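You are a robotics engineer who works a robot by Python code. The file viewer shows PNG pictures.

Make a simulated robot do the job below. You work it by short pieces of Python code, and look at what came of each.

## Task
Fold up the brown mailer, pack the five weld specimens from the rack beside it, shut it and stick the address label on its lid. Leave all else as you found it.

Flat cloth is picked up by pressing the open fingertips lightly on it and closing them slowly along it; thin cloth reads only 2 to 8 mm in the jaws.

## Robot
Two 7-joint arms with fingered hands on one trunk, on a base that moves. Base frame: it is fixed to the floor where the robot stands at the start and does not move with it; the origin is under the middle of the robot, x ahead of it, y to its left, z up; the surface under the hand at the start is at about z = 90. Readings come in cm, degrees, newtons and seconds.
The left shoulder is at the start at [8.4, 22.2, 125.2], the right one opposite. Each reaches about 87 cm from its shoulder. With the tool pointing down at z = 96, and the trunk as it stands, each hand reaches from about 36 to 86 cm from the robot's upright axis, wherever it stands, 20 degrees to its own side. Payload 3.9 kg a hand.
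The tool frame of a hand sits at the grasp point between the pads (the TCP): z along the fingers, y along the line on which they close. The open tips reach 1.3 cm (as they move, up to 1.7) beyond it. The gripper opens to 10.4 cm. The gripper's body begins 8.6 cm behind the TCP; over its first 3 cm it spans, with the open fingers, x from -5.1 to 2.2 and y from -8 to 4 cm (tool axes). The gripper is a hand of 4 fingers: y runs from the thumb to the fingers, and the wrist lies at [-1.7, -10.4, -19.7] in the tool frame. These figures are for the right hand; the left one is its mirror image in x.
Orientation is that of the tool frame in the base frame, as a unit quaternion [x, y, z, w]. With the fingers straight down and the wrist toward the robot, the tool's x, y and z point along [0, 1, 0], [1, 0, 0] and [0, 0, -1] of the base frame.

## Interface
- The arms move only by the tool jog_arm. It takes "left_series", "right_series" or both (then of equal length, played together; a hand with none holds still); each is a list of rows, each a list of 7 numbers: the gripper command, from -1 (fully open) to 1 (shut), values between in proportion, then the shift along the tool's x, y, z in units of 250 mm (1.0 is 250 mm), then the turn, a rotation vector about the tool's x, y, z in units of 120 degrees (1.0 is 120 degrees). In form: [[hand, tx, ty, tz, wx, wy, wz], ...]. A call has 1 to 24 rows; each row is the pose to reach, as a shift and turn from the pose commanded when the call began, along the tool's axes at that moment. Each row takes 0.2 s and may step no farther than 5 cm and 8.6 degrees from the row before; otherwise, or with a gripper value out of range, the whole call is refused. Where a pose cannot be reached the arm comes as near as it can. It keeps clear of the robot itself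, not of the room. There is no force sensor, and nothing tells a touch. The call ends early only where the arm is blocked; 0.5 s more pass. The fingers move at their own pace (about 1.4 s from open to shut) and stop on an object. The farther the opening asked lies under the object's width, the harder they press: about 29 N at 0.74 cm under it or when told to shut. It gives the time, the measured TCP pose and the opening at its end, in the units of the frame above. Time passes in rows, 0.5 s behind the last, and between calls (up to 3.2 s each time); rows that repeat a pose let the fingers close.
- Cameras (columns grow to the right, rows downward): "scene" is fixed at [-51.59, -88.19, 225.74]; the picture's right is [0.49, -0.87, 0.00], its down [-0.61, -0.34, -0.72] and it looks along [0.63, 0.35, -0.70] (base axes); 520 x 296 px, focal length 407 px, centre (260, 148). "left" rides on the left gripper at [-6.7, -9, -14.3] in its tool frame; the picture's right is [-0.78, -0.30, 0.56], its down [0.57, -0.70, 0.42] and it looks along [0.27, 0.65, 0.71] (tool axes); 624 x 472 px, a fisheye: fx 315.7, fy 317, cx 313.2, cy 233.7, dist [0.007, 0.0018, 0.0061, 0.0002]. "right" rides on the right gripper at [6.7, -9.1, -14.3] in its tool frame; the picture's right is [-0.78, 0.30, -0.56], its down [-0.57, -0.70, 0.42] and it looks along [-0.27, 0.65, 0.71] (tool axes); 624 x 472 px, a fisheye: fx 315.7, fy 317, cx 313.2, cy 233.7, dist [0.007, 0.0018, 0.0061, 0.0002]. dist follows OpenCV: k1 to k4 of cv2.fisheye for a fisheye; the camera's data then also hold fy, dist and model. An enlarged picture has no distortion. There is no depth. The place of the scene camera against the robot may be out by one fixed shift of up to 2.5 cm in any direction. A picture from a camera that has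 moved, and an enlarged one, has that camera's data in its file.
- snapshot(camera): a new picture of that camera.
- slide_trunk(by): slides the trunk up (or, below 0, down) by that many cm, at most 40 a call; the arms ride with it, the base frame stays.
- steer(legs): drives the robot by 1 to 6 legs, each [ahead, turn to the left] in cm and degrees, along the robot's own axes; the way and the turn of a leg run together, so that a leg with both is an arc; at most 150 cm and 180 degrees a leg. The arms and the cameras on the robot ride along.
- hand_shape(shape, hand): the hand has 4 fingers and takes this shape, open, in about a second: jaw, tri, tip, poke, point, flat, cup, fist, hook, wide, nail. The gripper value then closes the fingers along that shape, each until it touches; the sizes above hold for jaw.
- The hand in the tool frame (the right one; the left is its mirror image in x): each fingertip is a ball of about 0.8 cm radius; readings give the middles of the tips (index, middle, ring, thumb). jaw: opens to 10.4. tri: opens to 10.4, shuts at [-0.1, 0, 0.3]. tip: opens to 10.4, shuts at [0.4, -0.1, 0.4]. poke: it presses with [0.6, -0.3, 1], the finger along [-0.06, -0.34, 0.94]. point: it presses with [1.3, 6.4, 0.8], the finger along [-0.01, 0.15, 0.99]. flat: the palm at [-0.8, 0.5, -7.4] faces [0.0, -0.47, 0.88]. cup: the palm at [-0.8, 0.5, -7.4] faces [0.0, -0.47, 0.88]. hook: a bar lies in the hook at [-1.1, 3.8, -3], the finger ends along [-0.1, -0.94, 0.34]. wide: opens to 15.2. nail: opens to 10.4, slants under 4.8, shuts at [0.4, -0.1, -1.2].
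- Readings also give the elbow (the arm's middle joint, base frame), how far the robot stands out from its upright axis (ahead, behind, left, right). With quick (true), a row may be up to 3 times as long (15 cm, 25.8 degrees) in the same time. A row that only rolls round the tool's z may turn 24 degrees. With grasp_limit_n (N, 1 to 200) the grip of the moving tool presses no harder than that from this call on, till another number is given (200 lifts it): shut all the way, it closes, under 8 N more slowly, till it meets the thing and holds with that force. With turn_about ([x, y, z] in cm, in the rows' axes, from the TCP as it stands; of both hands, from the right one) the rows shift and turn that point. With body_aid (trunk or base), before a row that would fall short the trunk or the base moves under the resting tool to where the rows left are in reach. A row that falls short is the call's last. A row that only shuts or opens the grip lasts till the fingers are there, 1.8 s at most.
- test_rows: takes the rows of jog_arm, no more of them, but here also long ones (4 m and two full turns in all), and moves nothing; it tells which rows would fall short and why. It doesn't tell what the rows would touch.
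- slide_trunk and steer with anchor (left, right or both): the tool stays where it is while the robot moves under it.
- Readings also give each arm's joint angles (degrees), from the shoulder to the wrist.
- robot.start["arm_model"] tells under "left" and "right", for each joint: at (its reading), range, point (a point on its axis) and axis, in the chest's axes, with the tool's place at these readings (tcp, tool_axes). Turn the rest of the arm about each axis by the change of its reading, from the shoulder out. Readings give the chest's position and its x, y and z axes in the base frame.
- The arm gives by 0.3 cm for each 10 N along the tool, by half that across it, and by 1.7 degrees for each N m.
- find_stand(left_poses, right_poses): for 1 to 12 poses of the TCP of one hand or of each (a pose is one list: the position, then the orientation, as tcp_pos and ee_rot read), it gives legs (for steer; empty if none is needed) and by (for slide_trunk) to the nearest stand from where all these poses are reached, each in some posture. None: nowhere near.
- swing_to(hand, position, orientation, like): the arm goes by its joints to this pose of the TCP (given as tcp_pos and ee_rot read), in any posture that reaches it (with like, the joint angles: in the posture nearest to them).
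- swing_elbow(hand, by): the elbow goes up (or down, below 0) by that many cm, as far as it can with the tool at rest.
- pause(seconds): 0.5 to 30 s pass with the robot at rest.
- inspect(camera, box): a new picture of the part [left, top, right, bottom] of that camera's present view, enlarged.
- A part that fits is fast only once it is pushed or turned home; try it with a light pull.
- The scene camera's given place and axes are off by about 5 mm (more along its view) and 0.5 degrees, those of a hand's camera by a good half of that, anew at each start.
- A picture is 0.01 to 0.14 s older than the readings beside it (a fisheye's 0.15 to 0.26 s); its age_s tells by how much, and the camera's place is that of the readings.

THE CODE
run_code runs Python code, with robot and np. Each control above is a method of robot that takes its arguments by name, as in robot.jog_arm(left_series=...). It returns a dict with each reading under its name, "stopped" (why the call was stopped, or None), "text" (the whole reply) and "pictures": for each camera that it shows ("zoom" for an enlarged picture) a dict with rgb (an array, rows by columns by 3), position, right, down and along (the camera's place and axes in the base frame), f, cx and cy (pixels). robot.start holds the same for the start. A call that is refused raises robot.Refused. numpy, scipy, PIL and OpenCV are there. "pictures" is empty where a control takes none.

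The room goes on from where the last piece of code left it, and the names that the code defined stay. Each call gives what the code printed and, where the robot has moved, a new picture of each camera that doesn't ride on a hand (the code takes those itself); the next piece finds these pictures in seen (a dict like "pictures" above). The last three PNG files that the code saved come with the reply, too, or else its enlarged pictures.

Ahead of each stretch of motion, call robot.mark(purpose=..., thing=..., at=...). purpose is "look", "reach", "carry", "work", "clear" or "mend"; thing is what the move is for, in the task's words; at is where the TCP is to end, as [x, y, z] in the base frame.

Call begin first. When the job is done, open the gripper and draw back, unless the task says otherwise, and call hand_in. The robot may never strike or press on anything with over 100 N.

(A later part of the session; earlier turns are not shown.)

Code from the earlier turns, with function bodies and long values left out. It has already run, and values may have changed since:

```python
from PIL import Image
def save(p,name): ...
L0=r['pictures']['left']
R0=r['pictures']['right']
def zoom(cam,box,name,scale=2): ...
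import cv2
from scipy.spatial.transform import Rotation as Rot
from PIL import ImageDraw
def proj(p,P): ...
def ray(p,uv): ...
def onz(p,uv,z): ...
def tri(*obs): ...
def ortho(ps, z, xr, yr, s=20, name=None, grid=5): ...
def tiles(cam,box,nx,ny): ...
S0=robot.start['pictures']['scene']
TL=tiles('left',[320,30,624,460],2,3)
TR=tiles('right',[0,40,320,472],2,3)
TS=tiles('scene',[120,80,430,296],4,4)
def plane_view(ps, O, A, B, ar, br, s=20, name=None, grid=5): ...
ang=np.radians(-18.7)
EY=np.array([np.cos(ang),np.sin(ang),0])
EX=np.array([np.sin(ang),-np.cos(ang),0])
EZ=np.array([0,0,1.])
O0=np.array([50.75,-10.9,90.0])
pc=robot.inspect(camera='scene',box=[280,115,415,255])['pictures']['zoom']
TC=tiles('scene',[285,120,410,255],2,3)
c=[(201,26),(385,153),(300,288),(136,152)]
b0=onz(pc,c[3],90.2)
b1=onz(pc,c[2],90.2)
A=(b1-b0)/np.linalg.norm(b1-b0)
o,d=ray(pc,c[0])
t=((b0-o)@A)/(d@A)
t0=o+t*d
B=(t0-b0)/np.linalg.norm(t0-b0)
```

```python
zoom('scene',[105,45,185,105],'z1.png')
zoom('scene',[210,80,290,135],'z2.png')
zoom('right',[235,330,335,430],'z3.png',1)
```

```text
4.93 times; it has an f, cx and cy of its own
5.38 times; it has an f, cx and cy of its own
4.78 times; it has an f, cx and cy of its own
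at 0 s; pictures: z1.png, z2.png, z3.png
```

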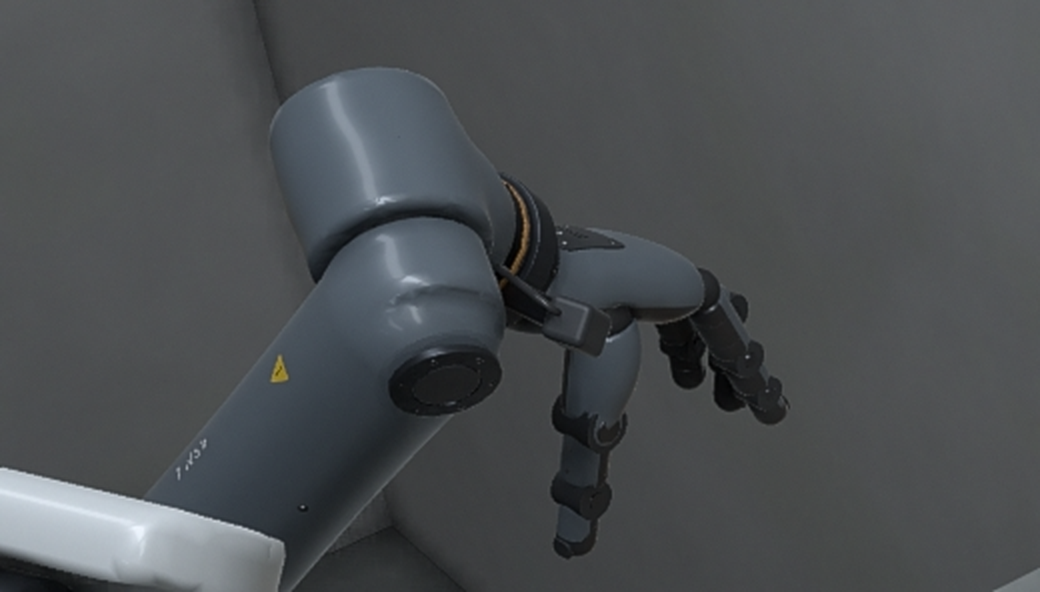

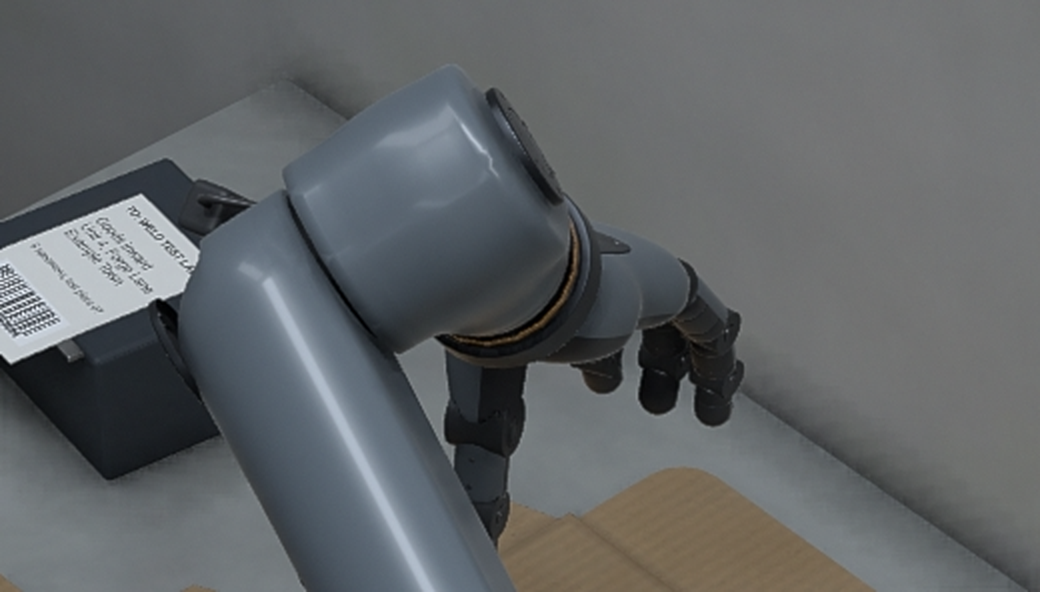

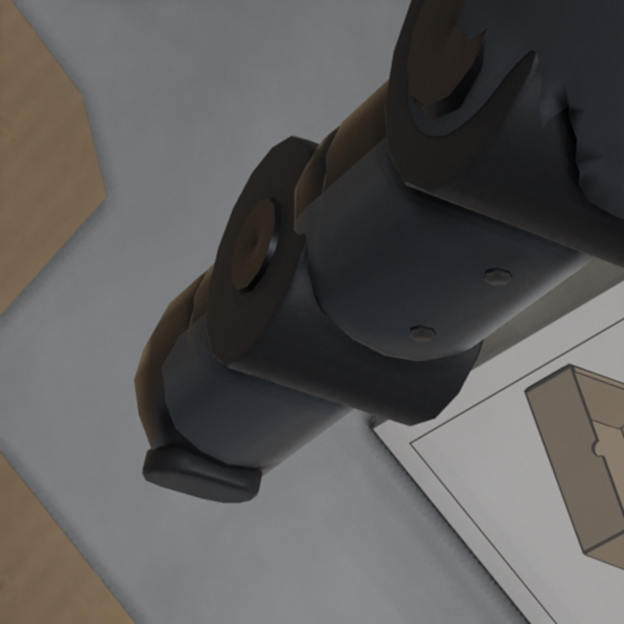

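```python
from scipy.spatial.transform import Slerp
from scipy.optimize import least_squares
AM=robot.start['arm_model']
O=np.array([50.75,-10.9,90.0])+0.3*EY     # middle of the box floor, on the table
WF=np.stack([EX,EY,EZ],1)                 # work -> base
def toB(p): return O+WF@np.asarray(p,float)
def toW(p): return WF.T@(np.asarray(p,float)-O)
R_NEU=np.array([[-1,0,0],[0,1,0],[0,0,-1.]]).T
def ori(yaw=0,pitch=0,roll=0):
    # work-frame orientation; yaw about Z, pitch>0 tips the fingers forward, roll about the closing line
    return Rot.from_euler('z',yaw,degrees=True).as_matrix()@Rot.from_euler('x',pitch,degrees=True).as_matrix()@Rot.from_euler('y',roll,degrees=True).as_matrix()@R_NEU
def fk(h,q,full=False):
    m=AM[h]; R=np.eye(3); t=np.zeros(3); pts=[]
    for i in range(7):
        a=np.array(m['axis'][i]);a=a/np.linalg.norm(a);p=np.array(m['point'][i])
        pts.append(R@p+t)
        Ri=Rot.from_rotvec(a*np.radians(q[i]-m['at'][i])).as_matrix()
        t=R@(p-Ri@p)+t; R=R@Ri
    P=R@np.array(m['tcp'])+t; Rt=R@np.array(m['tool_axes']).T
    return (P,Rt,pts) if full else (P,Rt)
def ik(h,P,R,q0=None,w=0.01):
    m=AM[h]; rg=np.array(m['range']); mid=rg.mean(1); half=(rg[:,1]-rg[:,0])/2
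    if q0 is None: q0=np.array(m['at'])
    q0=np.clip(q0,rg[:,0]+.5,rg[:,1]-.5)
    def f(q):
        p,r=fk(h,q); return np.r_[p-P,20*Rot.from_matrix(r@R.T).as_rotvec(),0.3*((q-mid)/half)**4]
    s=least_squares(f,q0,bounds=(rg[:,0],rg[:,1]))
    e=np.linalg.norm(s.fun[:6]); marg=np.min(np.minimum(s.x-rg[:,0],rg[:,1]-s.x))
    return s.x,e,marg
def chest_from(Xr,Yr,zc):
    # chest pose in the work frame, robot squared up
    return np.array([Xr,Yr,zc-90]),np.array([[0,1,0],[-1,0,0],[0,0,1.]]).T
tests={'R front':('right',(5,-11.5,1),(0,15)),'R front30':('right',(5,-11.5,1),(20,25)),'R over':('right',(5,-2,6),(0,15)),'R lid':('right',(12,26,1),(0,0)),'R lid up':('right',(12,5,20),(0,0)),
'R side':('right',(24,0,1),(90,15)),'R sideup':('right',(18,0,13),(90,15)),'R pinch':('right',(11.5,0,2),(90,0)),'L side':('left',(-24,0,1),(-90,15)),'L pinch':('left',(-11.5,0,2),(-90,0)),'L hold':('left',(-20,0,1),(-30,0)),
'R rack':('right',(45,-8,3),(90,0)),'R rack2':('right',(65,-8,3),(90,0)),'R rack2-':('right',(65,-8,3),(-90,0)),'R in':('right',(0,0,2),(0,0)),'L label':('left',(-33,14,8),(0,80))}
for Yr,zc in [(-51.6,124.7),(-51.6,135),(-57,124.7),(-57,135),(-51.6,145)]:
    c,Rc=chest_from(6,Yr,zc); print('stance',Yr,zc)
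    for n,(h,p,o) in tests.items():
        q,e,mg=ik(h,Rc.T@(np.array(p)-c),Rc.T@ori(*o))
        el=Rc@fk(h,q,True)[2][3]+c
        print('  %-10s err %.2f marg %3.0f'%(n,e,mg),np.round(q),np.round(el))
```

```text
stance -51.6 124.7
  R front    err 0.00 marg  23 [-11.   9. -59. 121. -46. -75.  53.] [ 30. -49.   6.]
  R front30  err 0.00 marg  17 [-12.  26. -57. 127. -39. -52.  51.] [ 39. -49.   8.]
  R over     err 0.00 marg  28 [ 10.   8. -50. 116. -29. -84.  51.] [ 30. -38.   7.]
  R lid      err 0.00 marg  42 [ 68.  19. -69.  48.  44. -52.  54.] [ 29. -15.  26.]
  R lid up   err 0.00 marg  20 [ 90.  63. -84. 124.  59. -73.  87.] [ 45. -20.  43.]
  R side     err 0.00 marg  43 [ 23.  54. -25.  99. 105. -72. -67.] [ 50. -32.  20.]
  R sideup   err 0.00 marg  34 [ 33.  57. -25. 110. 107. -72. -48.] [ 50. -29.  23.]
  R pinch    err 0.00 marg  37 [ 48.  52. -55. 107.  90. -60. -37.] [ 47. -23.  25.]
  L side     err 0.00 marg  34 [ 22.  61. -20.  86. 115. -81. -81.] [-40. -33.  22.]
  L pinch    err 0.00 marg  38 [ 37.  63. -43. 106.  99. -66. -53.] [-39. -29.  25.]
  L hold     err 0.00 marg  22 [  3.  60. -19. 122.  51. -57.   9.] [-41. -40.  20.]
  R rack     err 0.00 marg  37 [  3.  79.  -9. 103. 115. -78. -80.] [ 57. -41.  29.]
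  R rack2    err 0.00 marg  19 [  31.   80.  -37.   54.  123.  -96. -113.] [ 55. -34.  32.]
  R rack2-   err 0.00 marg  34 [  4.  98. -34. 110.  52. -76. 123.] [ 57. -42.  37.]
  R in       err 0.00 marg  34 [ 71.  33. -91. 110.  32. -79. 103.] [ 36. -16.  29.]
  L label    err 0.00 marg  58 [  2.  37. -15.  86.  51.  39. -16.] [-33. -41.  11.]
stance -51.6 135
  R front    err 0.00 marg  37 [ -7.  17. -61. 107. -46. -66.  72.] [ 34. -47.  17.]
  R front30  err 0.00 marg  35 [ -4.  32. -63. 109. -52. -44.  78.] [ 42. -46.  19.]
  R over     err 0.00 marg  38 [  8.  15. -56. 105. -31. -71.  66.] [ 33. -38.  17.]
  R lid      err 0.72 marg  19 [  73.    4. -118.   21.   86.  -27.   56.] [ 22. -17.  35.]
  R lid up   err 0.00 marg  24 [ 71.  57. -81. 120.  41. -73.  89.] [ 45. -20.  44.]
  R side     err 0.00 marg  45 [ 22.  44. -29.  85. 100. -70. -78.] [ 47. -32.  26.]
  R sideup   err 0.00 marg  40 [ 27.  51. -30. 104. 101. -68. -58.] [ 49. -30.  30.]
  R pinch    err 0.00 marg  48 [ 39.  43. -57.  96.  82. -56. -46.] [ 44. -25.  29.]
  L side     err 0.00 marg  36 [ 23.  51. -25.  71. 109. -79. -93.] [-37. -32.  29.]
  L pinch    err 0.00 marg  49 [ 31.  53. -46.  95.  92. -62. -61.] [-37. -29.  31.]
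  L hold     err 0.00 marg  34 [ 11.  65. -44. 110.  43. -36.  18.] [-41. -38.  32.]
  R rack     err 0.00 marg  42 [  6.  70. -20.  94. 106. -73. -87.] [ 55. -40.  34.]
  R rack2    err 0.02 marg  19 [  37.   61.  -33.   27.  107.  -96. -127.] [ 51. -28.  36.]
  R rack2-   err 0.00 marg  36 [ -1.  73. -28.  96.  31. -79. 117.] [ 55. -42.  35.]
  R in       err 0.00 marg  38 [ 41.  21. -76.  94.   7. -77.  86.] [ 34. -24.  25.]
  L label    err 0.00 marg  51 [ 11.  28. -22.  57.  39.  56.  -4.] [-29. -36.  20.]
stance -57 124.7
  R front    err 0.00 marg  28 [ -0.  10. -55. 116. -37. -77.  55.] [ 31. -48.   6.]
  R front30  err 0.00 marg  22 [ -3.  24. -54. 122. -31. -52.  49.] [ 38. -50.   7.]
  R over     err 0.00 marg  33 [ 21.  12. -49. 109. -19. -82.  56.] [ 32. -37.   9.]
  R lid      err 2.04 marg  19 [  81.    7. -108.   21.   89.  -34.   46.] [ 22. -21.  29.]
  R lid up   err 0.00 marg  32 [ 90.  58. -84. 112.  61. -70.  81.] [ 43. -24.  42.]
  R side     err 0.00 marg  41 [ 34.  49. -29.  84. 106. -74. -71.] [ 47. -32.  20.]
  R sideup   err 0.00 marg  41 [ 43.  53. -30.  96. 108. -74. -53.] [ 48. -30.  24.]
  R pinch    err 0.00 marg  51 [ 52.  45. -54.  93.  93. -63. -45.] [ 43. -26.  25.]
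  L side     err 0.00 marg  31 [ 36.  56. -28.  70. 115. -84. -85.] [-38. -33.  23.]
  L pinch    err 0.00 marg  46 [ 45.  56. -46.  92. 101. -69. -58.] [-36. -30.  25.]
  L hold     err 0.00 marg  32 [ 21.  67. -36. 112.  58. -49.  13.] [-42. -40.  24.]
  R rack     err 0.00 marg  35 [ 21.  76. -24.  92. 115. -80. -81.] [ 55. -41.  29.]
  R rack2    err 0.21 marg  10 [  51.   61.  -29.   21.   97. -105. -122.] [ 50. -30.  30.]
  R rack2-   err 0.00 marg  39 [ 36.  93. -64. 101.  54. -76. 122.] [ 56. -42.  36.]
  R in       err 0.00 marg  40 [ 70.  31. -86. 100.  33. -75.  95.] [ 35. -21.  28.]
  L label    err 0.00 marg  57 [ 13.  34. -18.  73.  49.  40. -12.] [-31. -41.  12.]
stance -57 135
  R front    err 0.00 marg  40 [  2.  17. -59. 102. -39. -66.  72.] [ 34. -47.  17.]
  R front30  err 0.00 marg  40 [  1.  29. -59. 104. -44. -41.  74.] [ 40. -48.  18.]
  R over     err 0.00 marg  41 [ 20.  18. -56.  98. -22. -70.  70.] [ 34. -38.  19.]
  R lid      err 4.80 marg  18 [  74.    4. -129.   21.   88.  -20.   64.] [ 22. -22.  35.]
  R lid up   err 0.00 marg  36 [ 73.  52. -81. 108.  44. -69.  83.] [ 43. -24.  44.]
  R side     err 0.00 marg  42 [ 33.  39. -31.  69. 101. -73. -83.] [ 43. -32.  27.]
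  R sideup   err 0.00 marg  44 [ 37.  46. -32.  89. 102. -71. -63.] [ 46. -31.  30.]
  R pinch    err 0.00 marg  55 [ 45.  35. -54.  80.  86. -60. -54.] [ 40. -28.  30.]
  L side     err 0.00 marg  32 [ 38.  44. -30.  50. 108. -83. -99.] [-33. -31.  30.]
  L pinch    err 0.00 marg  49 [ 39.  46. -46.  80.  94. -66. -67.] [-33. -31.  31.]
  L hold     err 0.00 marg  44 [ 20.  59. -45. 100.  51. -38.  11.] [-39. -39.  31.]
  R rack     err 0.00 marg  39 [ 21.  65. -30.  81. 107. -76. -89.] [ 53. -40.  34.]
  R rack2    err 2.08 marg  19 [  43.   55.  -23.   21.   91.  -94. -126.] [ 49. -30.  36.]
  R rack2-   err 0.00 marg  38 [ 15.  71. -41.  86.  35. -77. 116.] [ 55. -43.  35.]
  R in       err 0.00 marg  42 [ 47.  19. -76.  84.  13. -71.  84.] [ 32. -27.  27.]
  L label    err 0.00 marg  34 [ 29.  30. -44.  36.  59.  65.  -3.] [-28. -33.  23.]
stance -51.6 145
  R front    err 0.00 marg  40 [ -3.  17. -65.  87. -51. -57.  90.] [ 34. -45.  27.]
  R front30  err 0.00 marg  48 [ -5.  25. -60.  86. -72. -33.  99.] [ 38. -46.  28.]
  R over     err 0.00 marg  40 [ 11.  17. -62.  88. -35. -60.  82.] [ 34. -37.  27.]
  R lid      err 4.82 marg   0 [  65.    0. -147.   19.   80.  -13.   88.] [ 23. -19.  40.]
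  R lid up   err 0.00 marg  33 [ 52.  48. -77. 111.  24. -71.  85.] [ 44. -22.  45.]
  R side     err 0.00 marg  45 [ 24.  32. -29.  63.  96. -70. -94.] [ 41. -30.  33.]
  R sideup   err 0.00 marg  50 [ 24.  43. -33.  92.  96. -65. -69.] [ 46. -31.  36.]
  R pinch    err 0.00 marg  54 [ 33.  31. -54.  77.  78. -54. -60.] [ 39. -26.  35.]
  L side     err 0.00 marg  34 [  32.   36.  -25.   41.  101.  -81. -111.] [-30. -27.  36.]
  L pinch    err 0.00 marg  55 [ 28.  40. -45.  78.  86. -60. -73.] [-32. -29.  36.]
  L hold     err 0.00 marg  51 [ 11.  53. -49.  93.  39. -27.  12.] [-38. -37.  37.]
  R rack     err 0.00 marg  44 [ 11.  57. -27.  77.  99. -71. -97.] [ 52. -37.  39.]
  R rack2    err 2.73 marg  19 [  33.   50.  -21.   21.   91.  -86. -133.] [ 48. -28.  41.]
  R rack2-   err 0.00 marg  41 [  4.  18.  16.  70. -21. -70.  80.] [ 38. -39.  28.]
  R in       err 0.00 marg  36 [ 32.  13. -75.  74.  -4. -64.  86.] [ 30. -28.  31.]
  L label    err 2.36 marg  19 [ 32.  24. -79.  21.  90.  78.  -0.] [-24. -28.  32.]
at 0 s; pictures: none, as the robot has not moved
```

```python
ST={'last':robot.start}; CMD={}; GR={'left':-1.,'right':-1.}
def meas(h,r=None):
    r=r or ST['last']
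    return toW(r[h+'_tcp_pos']),WF.T@Rot.from_quat(r[h+'_ee_rot']).as_matrix()
def sync(h=None):
    for k in ([h] if h else ['left','right']): CMD[k]=meas(k)
def tipsW(h,r=None):
    r=r or ST['last']; p,R=meas(h,r); return np.array(r[h+'_fingertips'])@R.T+p
def ypr(R):
    return Rot.from_matrix(R@R_NEU.T).as_euler('ZXY',degrees=True)
def rep(hs=('left','right')):
    r=ST['last']
    if r.get('stopped'): print('STOPPED',r['stopped'])
    for h in hs:
        p,R=meas(h); c=CMD.get(h,(p,R))
        print(h,'tcp',np.round(p,2),'ypr',np.round(ypr(R),1),'dev',np.round(p-c[0],2),'%.1f'%np.degrees(Rot.from_matrix(R@c[1].T).magnitude()),'gap',r[h+'_finger_gap'],r[h+'_shape'])
        print('   tips(tool)',r[h+'_fingertips'],'\n   tips(W)',np.round(tipsW(h),2).tolist(),'\n   q',r[h+'_joint angles'],'elbow',np.round(toW(r[h+'_elbow'])))
def do(r):
    if 'left_tcp_pos' in r: ST['last']=r
    return r
def mark(purpose,thing,at): robot.mark(purpose=purpose,thing=thing,at=[float(v) for v in np.round(toB(at),1)])
def shape(h,s):
    r=do(robot.hand_shape(shape=s,hand=h)); GR[h]=-1.; return r
robot.mark(purpose='reach',thing='brown mailer',at=[44.0,-41.6,119.8])
r=do(robot.steer(legs=[[0,-19.0]])); print(r['text'])
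shape('right','nail'); r=shape('left','poke'); sync(); rep()
print(r['text'])
L1=robot.snapshot(camera='left')['pictures']['left']; R1=robot.snapshot(camera='right')['pictures']['right']; save(L1,'l.png'); save(R1,'r.png')
```

```text
clock: 2.0
left_tcp_pos: [57.94, 2.59, 119.09]
left_ee_rot: [0.814, 0.581, 0.0, 0.001]
left_finger_gap: 10.37
left_shape: jaw
left_fingertips: [[-1.18, 5.91, 0.28], [1.14, 5.97, 0.45], [3.45, 6.02, 0.03], [-0.03, -6.0, 0.06]]
left_joint angles: [41.1, 41.7, -9.8, 126.7, 43.0, -115.1, 43.0]
left_elbow: [38.8, 27.17, 111.55]
right_tcp_pos: [43.89, -41.91, 119.8]
right_ee_rot: [0.814, 0.581, 0.001, -0.001]
right_finger_gap: 10.36
right_shape: jaw
right_fingertips: [[1.19, 5.82, 0.32], [-1.14, 5.94, 0.34], [-3.44, 6.02, -0.02], [-0.06, -5.94, 0.11]]
right_joint angles: [44.1, 77.3, -19.7, 126.0, 69.0, -88.7, 51.7]
right_elbow: [4.44, -52.63, 123.85]
trunk travel left (down, up): [-70.0, 24.0]
robot x, y, heading: [-0.03, -0.06, -19.1]
stands out: [62.8, 23.8, 46.1, 55.7]
chest position: [0.03, 0.11, 124.74]
chest axes: [[0.9463, -0.3233, -0.0001], [0.3233, 0.9463, -0.0001], [0.0002, 0.0, 1.0]]
left tcp [-14.94   2.17  29.06] ypr [-0.3  0.1 -0.1] dev [0. 0. 0.] 0.0 gap 0.01 poke
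   tips(tool) [[-0.59, -0.51, 0.11], [1.08, -0.3, -4.02], [2.95, -0.79, -4.75], [-1.78, 0.27, -3.24]] 
   tips(W) [[-14.35, 1.66, 28.95], [-16.03, 1.87, 33.08], [-17.9, 1.39, 33.81], [-13.16, 2.43, 32.3]] 
   q [41.1, 41.7, -9.8, 126.8, 43.0, -115.1, 43.0] elbow [-32. -24.  22.]
right tcp [31.58  3.05 29.7 ] ypr [-0.3 -0.   0.2] dev [0. 0. 0.] 0.0 gap 9.84 nail
   tips(tool) [[1.18, 5.78, 0.28], [-1.0, -0.29, -4.57], [-2.93, -0.75, -5.47], [-0.06, -5.94, 0.11]] 
   tips(W) [[30.43, 8.84, 29.42], [32.59, 2.76, 34.27], [34.52, 2.29, 35.16], [31.61, -2.89, 29.59]] 
   q [44.0, 77.4, -19.6, 126.0, 69.0, -88.7, 51.7] elbow [ 54. -31.  34.]
clock: 4.5
left_tcp_pos: [57.88, 2.46, 119.06]
left_ee_rot: [0.814, 0.581, 0.0, 0.001]
left_finger_gap: 0.01
left_shape: poke
left_fingertips: [[-0.59, -0.51, 0.11], [1.08, -0.3, -4.02], [2.95, -0.79, -4.75], [-1.78, 0.27, -3.24]]
left_joint angles: [41.1, 41.7, -9.8, 126.8, 43.0, -115.1, 43.0]
left_elbow: [38.8, 27.17, 111.55]
right_tcp_pos: [43.8, -41.89, 119.7]
right_ee_rot: [0.814, 0.581, 0.001, -0.001]
right_finger_gap: 9.84
right_shape: nail
right_fingertips: [[1.18, 5.78, 0.28], [-1.0, -0.29, -4.57], [-2.93, -0.75, -5.47], [-0.06, -5.94, 0.11]]
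right_joint angles: [44.0, 77.4, -19.6, 126.0, 69.0, -88.7, 51.7]
right_elbow: [4.44, -52.63, 123.85]
trunk travel left (down, up): [-70.0, 24.0]
robot x, y, heading: [-0.03, -0.06, -19.1]
stands out: [61.8, 23.8, 46.1, 55.7]
chest position: [0.02, 0.11, 124.74]
chest axes: [[0.9461, -0.3239, -0.0001], [0.3239, 0.9461, 0.0], [0.0001, 0.0, 1.0]]
at 5 s; pictures: scene, l.png, r.png
```

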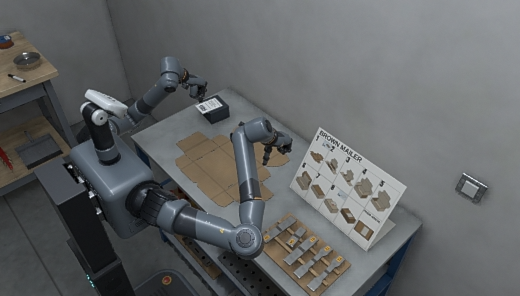

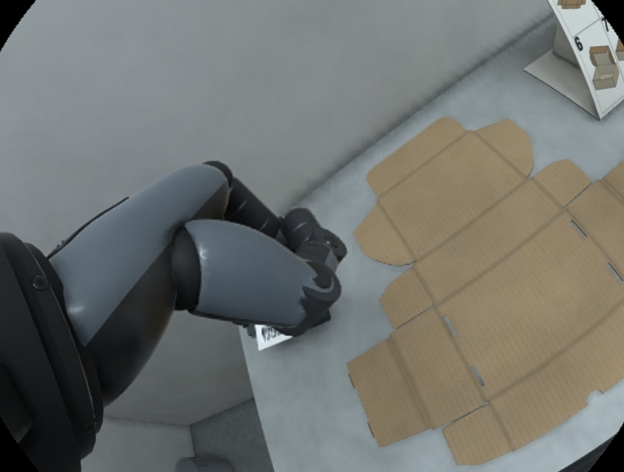

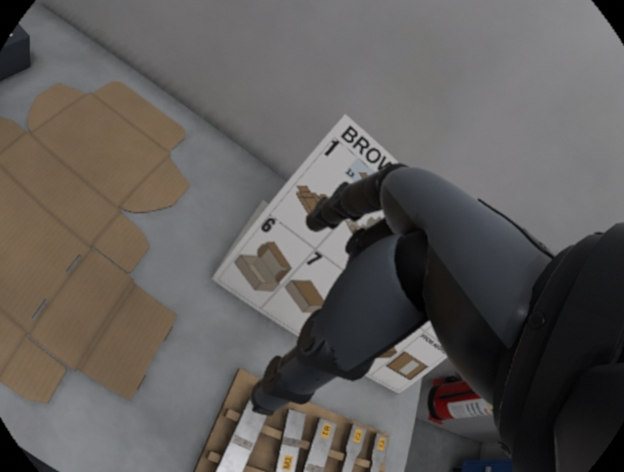

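```python
TL1=tiles('left',[340,100,624,470],2,3)
TR1=tiles('right',[0,70,220,420],2,3)
TRK=tiles('right',[190,360,400,472],2,1)
TS1=tiles('scene',[165,95,365,296],3,5)
S1=robot.snapshot(camera='scene')['pictures']['scene']
def best_tile(ps,P):
    b=None;bs=1e9
    for p in ps:
        uv=proj(p,P); h,w=p['rgb'].shape[:2]
        s=max(abs(uv[0]-w/2)/w,abs(uv[1]-h/2)/h)
        if s<bs: bs=s;b=p
    return b if bs<0.46 else None
def patch(p,c,half=1.5,s=30):
    return np.asarray(plane_view(p,c,EX,EY,[-half,half],[-half,half],s,grid=0))
feats=[(-11.25,3.95),(-11.25,-3.95),(11.25,3.95),(11.25,-3.95),(-27.3,7),(-27.3,-6.8),(27.3,6.8),(27.3,-7),(0,-14.4),(-18.5,-13),(18.4,-13.3),(-18.4,13.4),(18.5,13.2),(-17.2,26.7),(17.5,26.5),(-10.6,29.3),(10.9,29.3),(-9.5,36),(9.8,36),(-11.5,15.3),(11.6,15.2)]
views={'L0':TL,'R0':TR,'L1':TL1,'R1':TR1,'S':TS,'S1':TS1}
rows=[]
for vn,ps in views.items():
    row=[]
    for f in feats:
        c=toB([f[0],f[1],.2]); p=best_tile(ps,c)
        row.append(patch(p,c,2.0,16) if p is not None else np.zeros((64,64,3),np.uint8))
    rows.append(np.concatenate(row,1))
Image.fromarray(np.concatenate(rows,0)).save('p.png')
plane_view(TL1,toB([0,0,.2]),EX,EY,[-32,32],[-22,42],20,'oL.png');
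```

```text
at 5 s; pictures: p.png, oL.png
```

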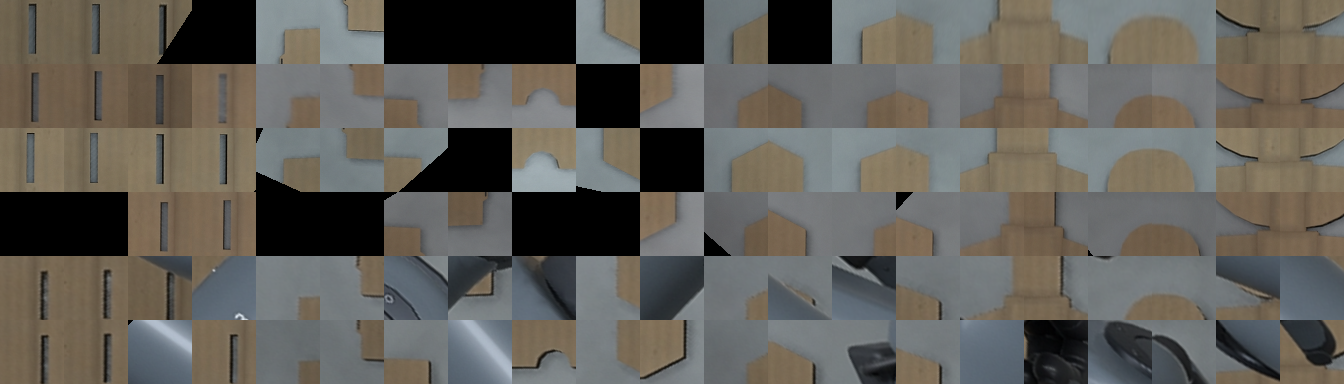

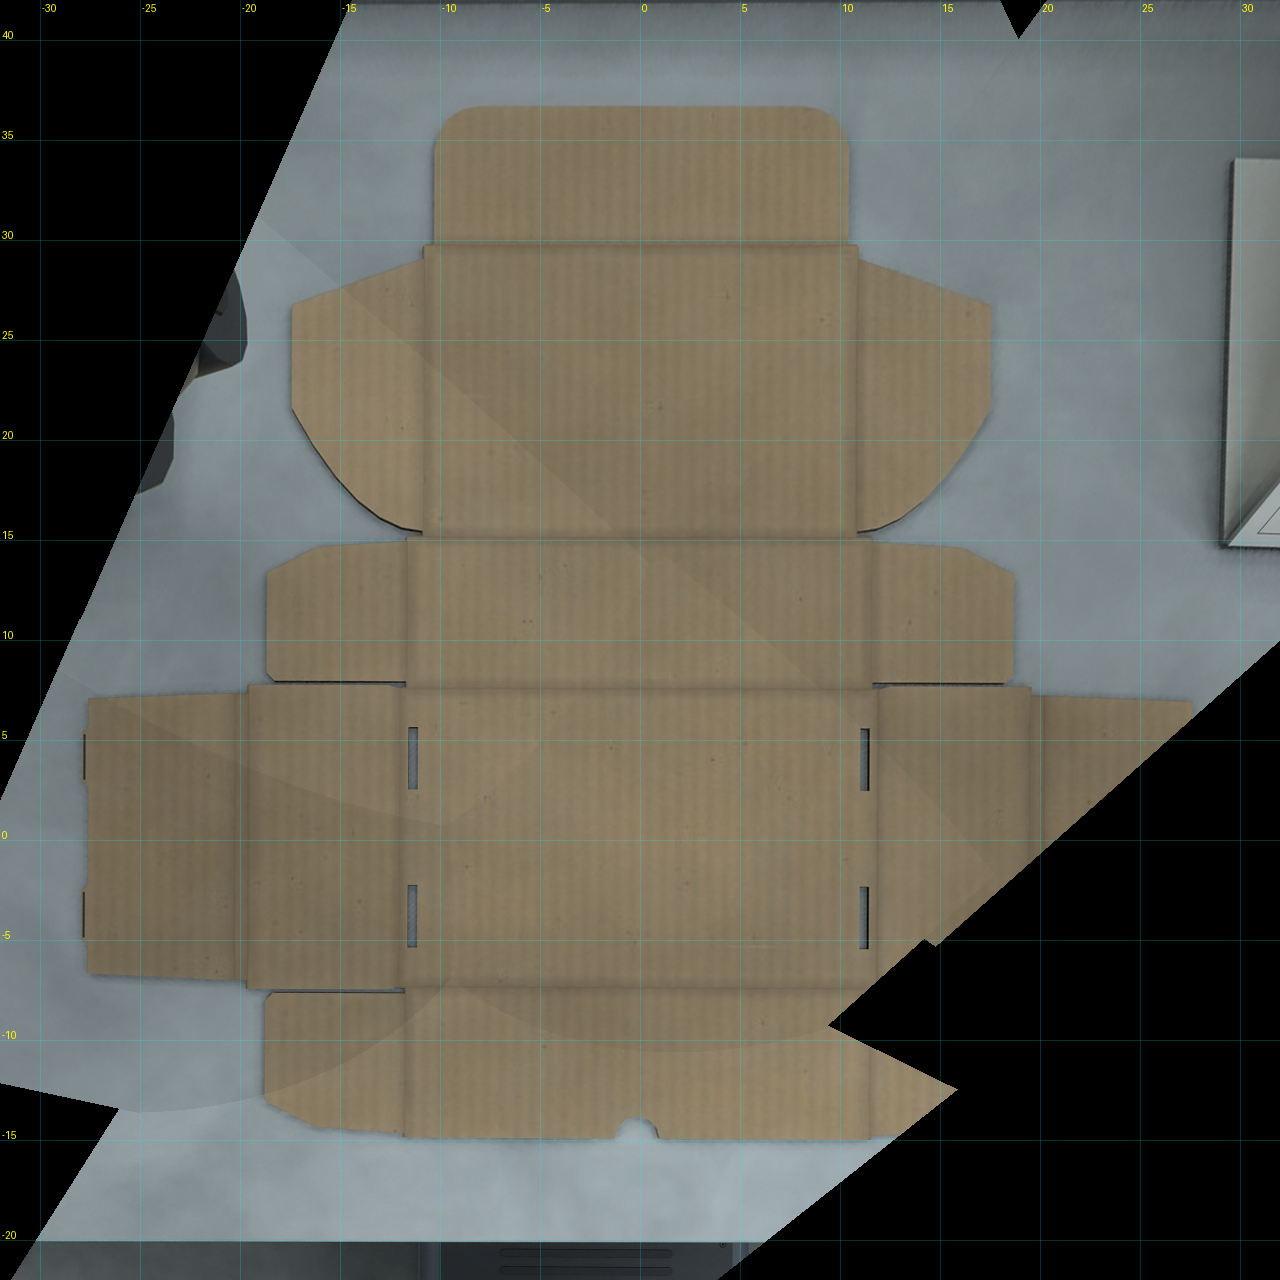

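```python
def cmask(im):
    im=im.astype(np.float32); c=cv2.GaussianBlur(im[...,0]-im[...,2],(0,0),1.5)
    lo,hi=np.percentile(c,[4,85]); return np.clip((c-lo)/(hi-lo+1e-6),0,1)
bad={'S':[2,3,6,7,8,10,12,13,19,20],'S1':[2,7,10,13,15,16,17,18,19,20]}
obs=[]
for j,f in enumerate(feats):
    c=toB([f[0],f[1],.2]); half=1.9 if j<4 else 1.0
    refp=best_tile(TL1,c) if j not in (6,7,10) else best_tile(TR,c)
    T=cmask(patch(refp,c,half,40))
    for vn,ps in views.items():
        if j in bad.get(vn,[]): continue
        p=best_tile(ps,c)
        if p is None: continue
        I=cmask(patch(p,c,half+1.2,40))
        m=cv2.matchTemplate(I,T,cv2.TM_CCOEFF_NORMED); _,mx,_,loc=cv2.minMaxLoc(m)
        if mx<(0.7 if j<4 else 0.9): continue
        d=np.array([loc[0]/40-1.2,-(loc[1]/40-1.2)])
        P=c+d[0]*EX+d[1]*EY
        obs.append((vn,j,np.asarray(p['position'],float),P))
print(len(obs))
base={'L0':L0,'R0':R0,'L1':L1,'R1':R1,'S':S0,'S1':S1}; camof={'L0':0,'L1':0,'R0':1,'R1':1,'S':2,'S1':2}
def camR(p): return np.stack([p['right'],p['down'],p['along']],1)
def res(x):
    out=[]; pts=x[19:].reshape(-1,2); zt=x[18]
    for vn,j,o,P in obs:
        k=camof[vn]; Rc=camR(base[vn]); dr=x[6*k:6*k+3]; dt=x[6*k+3:6*k+6]
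        d=Rc@Rot.from_rotvec(np.radians(dr)).apply(np.linalg.solve(Rc,P-o)); oo=o+Rc@dt
        Q=toW(oo+d*(zt-oo[2])/d[2]); out+=list((Q[:2]-pts[j])/(0.06 if k<2 else 0.12))
    out+=list(x[0:3]/.3)+list(x[3:6]/.25)+list(x[6:9]/.3)+list(x[9:12]/.25)+list(x[12:15]/.5)+list(x[15:18]/1.2)
    return np.array(out)
x0=np.r_[np.zeros(18),90.2,np.array(feats).ravel()]
s=least_squares(res,x0,loss='soft_l1'); x=s.x
cov=np.linalg.inv(s.jac.T@s.jac); print(np.round(x[:18].reshape(3,6),2),'zt',x[18],np.sqrt(cov[18,18]),'rms',np.sqrt(np.mean(s.fun**2)))
print(np.round(x[19:].reshape(-1,2)-np.array(feats),2).tolist())
CAL={'left':x[0:6],'right':x[6:12],'scene':x[12:18]}
```

```text
Traceback (most recent call last):
  File "code11", line 16, in <module>
    m=cv2.matchTemplate(I,T,cv2.TM_CCOEFF_NORMED); _,mx,_,loc=cv2.minMaxLoc(m)
cv2.error: OpenCV(4.12.0) /io/opencv/modules/imgproc/src/templmatch.cpp:1168: error: (-215:Assertion failed) (depth == CV_8U || depth == CV_32F) && type == _templ.type() && _img.dims() <= 2 in function 'matchTemplate'
at 5 s; pictures: none, as the robot has not moved
```

```python
def cmask(im):
    im=im.astype(np.float32); c=cv2.GaussianBlur(im[...,0]-im[...,2],(0,0),1.5)
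    lo,hi=np.percentile(c,[4,85]); return np.clip((c-lo)/(hi-lo+1e-6),0,1).astype(np.float32)
obs=[]
for j,f in enumerate(feats):
    c=toB([f[0],f[1],.2]); half=1.9 if j<4 else 1.0
    refp=best_tile(TL1,c) if j not in (6,7,10) else best_tile(TR,c)
    T=cmask(patch(refp,c,half,40))
    for vn,ps in views.items():
        if j in bad.get(vn,[]): continue
        p=best_tile(ps,c)
        if p is None: continue
        I=cmask(patch(p,c,half+1.2,40))
        m=cv2.matchTemplate(I,T,cv2.TM_CCOEFF_NORMED); _,mx,_,loc=cv2.minMaxLoc(m)
        if mx<(0.7 if j<4 else 0.9): continue
        d=np.array([loc[0]/40-1.2,-(loc[1]/40-1.2)])
        P=c+d[0]*EX+d[1]*EY
        obs.append((vn,j,np.asarray(p['position'],float),P))
print(len(obs))
base={'L0':L0,'R0':R0,'L1':L1,'R1':R1,'S':S0,'S1':S1}; camof={'L0':0,'L1':0,'R0':1,'R1':1,'S':2,'S1':2}
def camR(p): return np.stack([p['right'],p['down'],p['along']],1)
def res(x):
    out=[]; pts=x[19:].reshape(-1,2); zt=x[18]
    for vn,j,o,P in obs:
        k=camof[vn]; Rc=camR(base[vn]); dr=x[6*k:6*k+3]; dt=x[6*k+3:6*k+6]
        d=Rc@Rot.from_rotvec(np.radians(dr)).apply(np.linalg.solve(Rc,P-o)); oo=o+Rc@dt
        Q=toW(oo+d*(zt-oo[2])/d[2]); out+=list((Q[:2]-pts[j])/(0.06 if k<2 else 0.12))
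    out+=list(x[0:3]/.3)+list(x[3:6]/.25)+list(x[6:9]/.3)+list(x[9:12]/.25)+list(x[12:15]/.5)+list(x[15:18]/1.2)
    return np.array(out)
x0=np.r_[np.zeros(18),90.2,np.array(feats).ravel()]
s=least_squares(res,x0,loss='soft_l1'); x=s.x
cov=np.linalg.pinv(s.jac.T@s.jac); print(np.round(x[:18].reshape(3,6),2),'zt',x[18],np.sqrt(cov[18,18]),'rms',np.sqrt(np.mean(s.fun**2)))
print(np.round(x[19:].reshape(-1,2)-np.array(feats),2).tolist())
CAL={'left':x[0:6],'right':x[6:12],'scene':x[12:18]}
```

```text
90
[[-0.19 -0.32  0.17  0.43  0.04  0.06]
 [ 0.32 -0.22 -0.08  0.22  0.01 -0.11]
 [ 0.04  0.26 -0.25 -0.97 -0.43 -0.52]] zt 89.89742815164027 0.2697970510861981 rms 0.7056977418754803
[[0.01, -0.13], [0.03, -0.13], [-0.02, -0.12], [-0.02, -0.1], [-0.08, -0.12], [0.0, -0.19], [0.1, 0.26], [0.21, 0.13], [0.03, -0.14], [0.05, -0.12], [0.17, 0.04], [-0.03, -0.12], [-0.1, -0.15], [-0.05, -0.1], [-0.11, -0.19], [-0.02, -0.11], [-0.08, -0.17], [-0.07, -0.09], [-0.09, -0.17], [0.01, -0.12], [-0.04, -0.14]]
at 5 s; pictures: none, as the robot has not moved
```

```python
from scipy.interpolate import PchipInterpolator
def calib(p,cam,basep=None):
    # apply the fitted mount error; basep gives the camera's own axes for an enlarged picture
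    q=dict(p); Rc=camR(basep if basep is not None else p); c=CAL[cam]
    M=Rc@Rot.from_rotvec(np.radians(c[:3])).as_matrix()@np.linalg.inv(Rc)
    for k in ('right','down','along'): q[k]=M@np.asarray(p[k],float)
    q['position']=np.asarray(p['position'],float)+Rc@c[3:]; q['raw']=p
    return q
def snap(cam,name=None):
    p=robot.snapshot(camera=cam)['pictures'][cam]
    if name: save(p,name)
    return calib(p,cam)
def zm(cam,box,name=None,scale=1):
    b=robot.snapshot(camera=cam)['pictures'][cam]; H,W=b['rgb'].shape[:2]
    box=[int(max(0,box[0])),int(max(0,box[1])),int(min(W,box[2])),int(min(H,box[3]))]
    p=robot.inspect(camera=cam,box=box)['pictures']['zoom']
    if name:
        im=Image.fromarray(np.asarray(p['rgb']).astype(np.uint8)); im.resize((int(im.width*scale),int(im.height*scale)),Image.LANCZOS).save(name)
    return calib(p,cam,b)
def zat(cam,Pw,half,name=None,scale=None):
    # enlarged picture round a work-frame point, +-half cm
    b=snap(cam); P=toB(Pw); uv=proj(b,P); r=half/np.linalg.norm(P-b['position'])*b['f']
    a=520/296 if cam=='scene' else 1
    return zm(cam,[uv[0]-r*a,uv[1]-r,uv[0]+r*a,uv[1]+r],name,scale or (2 if cam=='scene' else 1.5))
def gv(gap,full=10.4): return float(np.clip(1-2*gap/full,-1,1))
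def plan(h,keys,v=4.0,w=7.5,ease=True):
    # keys: (pos, R[, grip]); returns a sampler and its length in rows
    P=[CMD[h][0]];R=[CMD[h][1]];G=[GR[h]]
    for k in keys:
        P.append(np.array(k[0],float)); R.append(k[1] if k[1] is not None else R[-1]); G.append(k[2] if len(k)>2 and k[2] is not None else G[-1])
    s=[0]
    for i,k in enumerate(keys):
        vv=k[3] if len(k)>3 else v
        s.append(s[-1]+max(np.linalg.norm(P[i+1]-P[i])/vv,np.degrees(Rot.from_matrix(R[i+1]@R[i].T).magnitude())/w,abs(G[i+1]-G[i])/0.3,0.02))
    s=np.array(s); fp=PchipInterpolator(s,np.array(P)); fr=Slerp(s,Rot.from_matrix(np.array(R)))
    def f(t):
        t=float(np.clip(t,0,1))*s[-1]; t=min(t,s[-1]); return fp(t),fr(t).as_matrix(),float(np.interp(t,s,G))
    return f,s[-1]
def sample(fs,n,ease=True):
    sp=np.ones(n)
    if ease and n>=4: sp[0]=sp[-1]=0.5
    t=np.cumsum(sp)/sp.sum()
    return {h:[f(x) for x in t] for h,f in fs.items()}
def okrows(h,rows):
    pp,RR=CMD[h]
    for p,R,g in rows:
        if np.linalg.norm(p-pp)>4.9 or np.degrees(Rot.from_matrix(R@RR.T).magnitude())>8.45: return False
        pp,RR=p,R
    return True
def torows(h,rows):
    p0,R0_=CMD[h]
    return [[float(np.clip(g,-1,1))]+[float(a) for a in R0_.T@(p-p0)/25.]+[float(a) for a in np.degrees(Rot.from_matrix(R0_.T@R).as_rotvec())/120.] for p,R,g in rows]
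def build(left=None,right=None,v=4.0,w=7.5,ease=True):
    fs={};n=1
    for h,k in (('left',left),('right',right)):
        if k: fs[h],l=plan(h,k,v,w); n=max(n,int(np.ceil(l-1e-6))+(1 if ease and l>3 else 0))
    while True:
        rows=sample(fs,n,ease)
        if all(okrows(h,rows[h]) for h in rows): return rows
        n+=1
def test(left=None,right=None,**kw):
    rows=build(left,right,**kw); a={}
    for h in rows:
        n=len(rows[h]); idx=np.unique(np.round(np.linspace(0,n-1,min(n,24))).astype(int)); a[h+'_series']=torows(h,[rows[h][i] for i in idx])
    print(n,'rows:',robot.test_rows(**a)['text'])
def play(rows,**kw):
    n=len(next(iter(rows.values()))); nc=int(np.ceil(n/24)); cuts=np.round(np.linspace(0,n,nc+1)).astype(int)
    for a,b in zip(cuts[:-1],cuts[1:]):
        r=do(robot.jog_arm(**{h+'_series':torows(h,rows[h][a:b]) for h in rows},**kw))
        for h in rows: CMD[h]=(rows[h][b-1][0],rows[h][b-1][1]); GR[h]=rows[h][b-1][2]
        if r.get('stopped'):
            print('STOPPED:',r['text']); 
            for h in rows: sync(h)
            raise RuntimeError('stopped')
        if 'short' in r['text']: print(r['text'])
    return r
def go(left=None,right=None,v=4.0,w=7.5,ease=True,**kw):
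    return play(build(left,right,v,w,ease),**kw)
def at(tip_w,R,tip_t):
    # TCP position that puts the tool-frame point tip_t at tip_w
    return np.array(tip_w,float)-R@np.array(tip_t,float)
PKL=np.array([-0.59,-0.51,0.11])
RL=ori(-70,0); RR=ori(0,12)
kl=[(at([-7,2.5,3.0],RL,PKL),RL)]
kr=[((14,-10,14),ori(0,8),gv(4.4)),((6,-12.5,4.0),RR,gv(4.4))]
test(kl,kr)
```

```text
11 rows: right hand would fall short: row 4, 5, 6, 7 (row 4: joint 4, 6 at its end (1 is at the shoulder); short by 0.4 cm and 0.0 degrees; another posture of the arm reaches the last pose; with body_aid the robot looks for a place from which the rows are in reach)
left fingertips at the last pose, as now bent (base frame): [[55.6, -5.0, 93.0], [57.3, -5.2, 97.2], [59.2, -4.6, 97.9], [54.5, -5.9, 96.4]]
right fingertips at the last pose, as now bent (base frame): [[43.1, -13.4, 94.9], [35.8, -13.3, 98.4], [34.6, -14.9, 99.1], [31.8, -10.8, 92.6]]
at 5 s; pictures: scene
```

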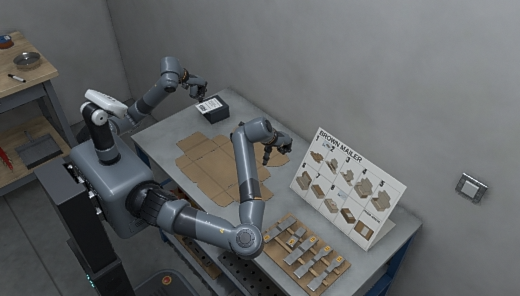

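```python
kr=[((17,-2,12),ori(0,6),gv(5)),((9,-9,6),ori(0,12),gv(4.4)),((6,-12.5,4.0),RR,gv(4.4))]
test(kl,kr)
kr2=[((17,-2,12),ori(0,6),gv(5)),((9,-9,6),ori(0,12),gv(4.4)),((6,-12.5,2.0),ori(0,20),gv(4.4))]
test(kl,kr2)
```

```text
12 rows: every row is in reach
left fingertips at the last pose, as now bent (base frame): [[55.6, -5.0, 93.0], [57.3, -5.2, 97.2], [59.2, -4.6, 97.9], [54.5, -5.9, 96.4]]
right fingertips at the last pose, as now bent (base frame): [[43.1, -13.4, 94.9], [35.8, -13.3, 98.4], [34.6, -14.9, 99.1], [31.8, -10.8, 92.6]]
12 rows: every row is in reach
left fingertips at the last pose, as now bent (base frame): [[55.6, -5.0, 93.0], [57.3, -5.2, 97.2], [59.2, -4.6, 97.9], [54.5, -5.9, 96.4]]
right fingertips at the last pose, as now bent (base frame): [[42.9, -13.3, 93.7], [35.2, -13.1, 96.2], [34.0, -14.7, 96.8], [32.0, -10.9, 89.8]]
at 5 s; pictures: scene
```

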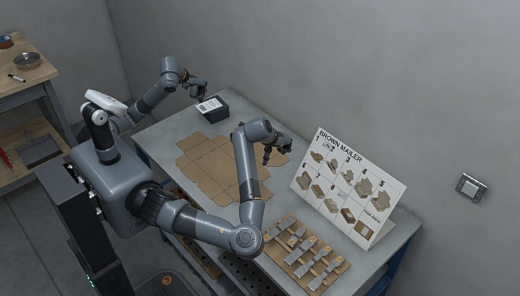

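```python
mark('reach','brown mailer',(6,-12.5,4.0))
kl=[(at([-7,2.5,1.8],RL,PKL),RL)]
go(kl,kr); rep()
L2=snap('left','l.png'); R2=snap('right','r.png')
zat('left',tipsW('right')[3]+[0,2,0],5,'z1.png');
```

```text
left tcp [-6.77  3.33  1.76] ypr [-70.   -0.2   0. ] dev [-0.05  0.1  -0.15] 0.2 gap 0.01 poke
   tips(tool) [[-0.57, -1.23, -0.24], [1.17, -0.34, -4.61], [3.04, -0.77, -5.36], [-1.67, 0.0, -3.47]] 
   tips(W) [[-7.73, 2.38, 2.0], [-7.47, 4.32, 6.37], [-8.51, 5.93, 7.12], [-6.19, 1.77, 5.23]] 
   q [26.4, 42.0, -28.3, 106.3, 68.8, -72.5, -29.1] elbow [-33. -30.  16.]
right tcp [  6.   -12.49   3.93] ypr [-0.  12.2 -0.1] dev [ 0.    0.01 -0.07] 0.2 gap 4.38 nail
   tips(tool) [[1.06, 2.95, -1.03], [-1.0, -0.29, -4.57], [-2.93, -0.75, -5.47], [-0.03, -3.04, -1.31]] 
   tips(W) [[4.94, -9.82, 5.56], [6.99, -13.74, 8.34], [8.92, -14.38, 9.12], [6.03, -15.74, 4.57]] 
   q [33.8, 36.8, -82.2, 133.4, -12.4, -100.3, 90.7] elbow [ 42. -28.  15.]
at 8 s; pictures: scene, l.png, r.png, z1.png
```

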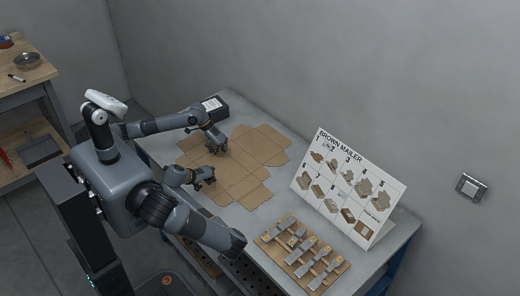

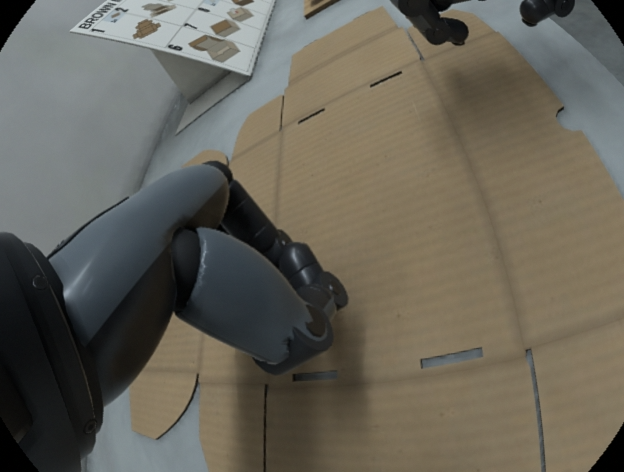

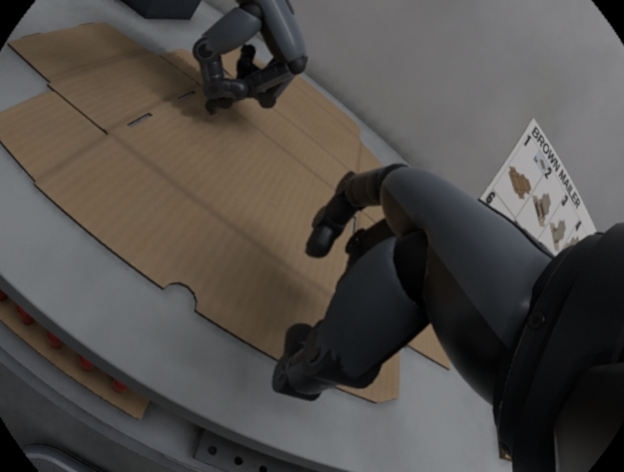

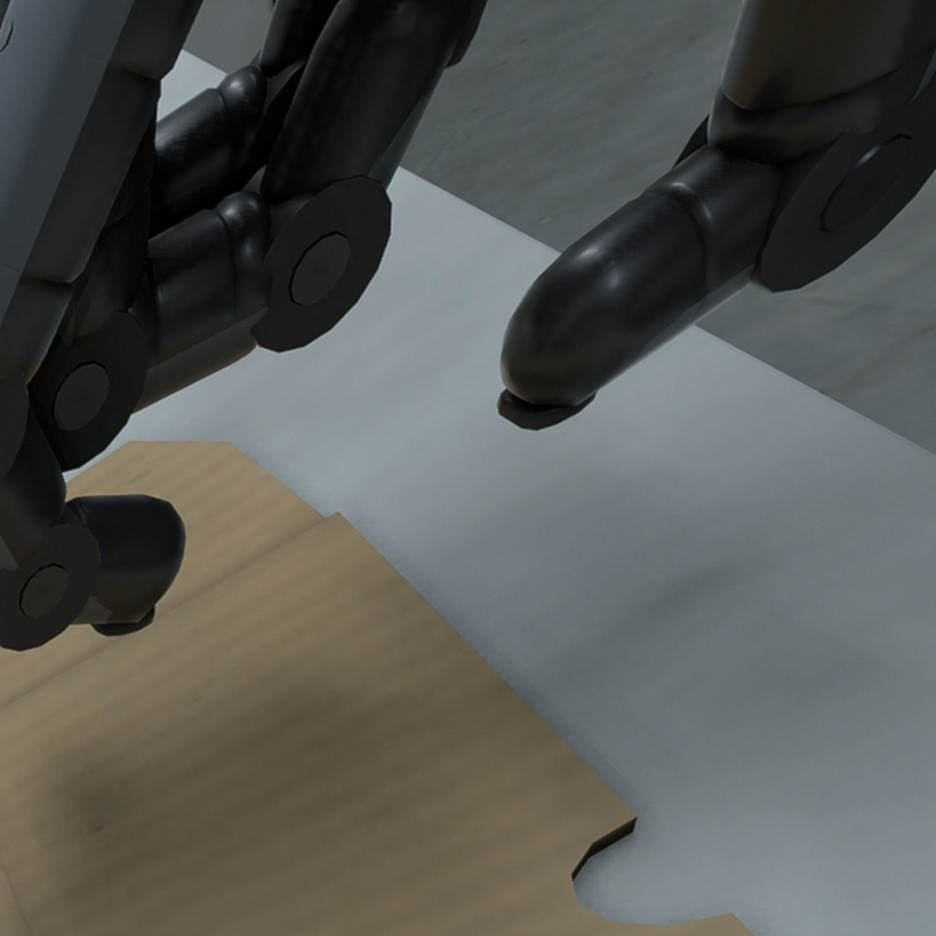

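```python
tt=tipsW('right')[3]
a=zat('left',tt,3.0); b=zat('right',tt,3.0); c=zat('scene',tt+[0,3,0],7,'z3.png')
def gam(p,g=0.55):
    q=dict(p); q['rgb']=(255*(np.asarray(p['rgb'])/255.)**g).astype(np.uint8); return q
def overlay(p,name,pts=(),lines=(),scale=1.5,g=0.6,rad=None):
    im=Image.fromarray(gam(p,g)['rgb']); im=im.resize((int(im.width*scale),int(im.height*scale)),Image.LANCZOS); d=ImageDraw.Draw(im)
    for i,P in enumerate(pts):
        u=(proj(p,toB(P))+.5)*scale; r=3 if rad is None else rad/np.linalg.norm(toB(P)-p['position'])*p['f']*scale
        d.ellipse([u[0]-r,u[1]-r,u[0]+r,u[1]+r],outline=(255,0,0))
    for L in lines:
        L=np.array(L,float); Q=np.concatenate([np.linspace(L[i],L[i+1],8) for i in range(len(L)-1)])
        u=(proj(p,np.array([toB(P) for P in Q]))+.5)*scale; d.line([tuple(x) for x in u],fill=(0,255,0))
    im.save(name); return im
ax=[[tt,tt+[0,1,0]],[tt,tt+[0,0,-1]],[tt+[-.5,0,-1],tt+[.5,0,-1]],[tt+[0,0,-1],tt+[0,1,-1]]]
overlay(a,'z1.png',[tt],ax,rad=.8);overlay(b,'z2.png',[tt],ax,rad=.8); pa,pb=a,b
print(toW(a['position']),toW(b['position']))
```

```text
[-13.06087778  -6.36064722  15.84190648] [ -0.7084919  -24.32634035  16.24095197]
at 8 s; pictures: z3.png, z1.png, z2.png
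```

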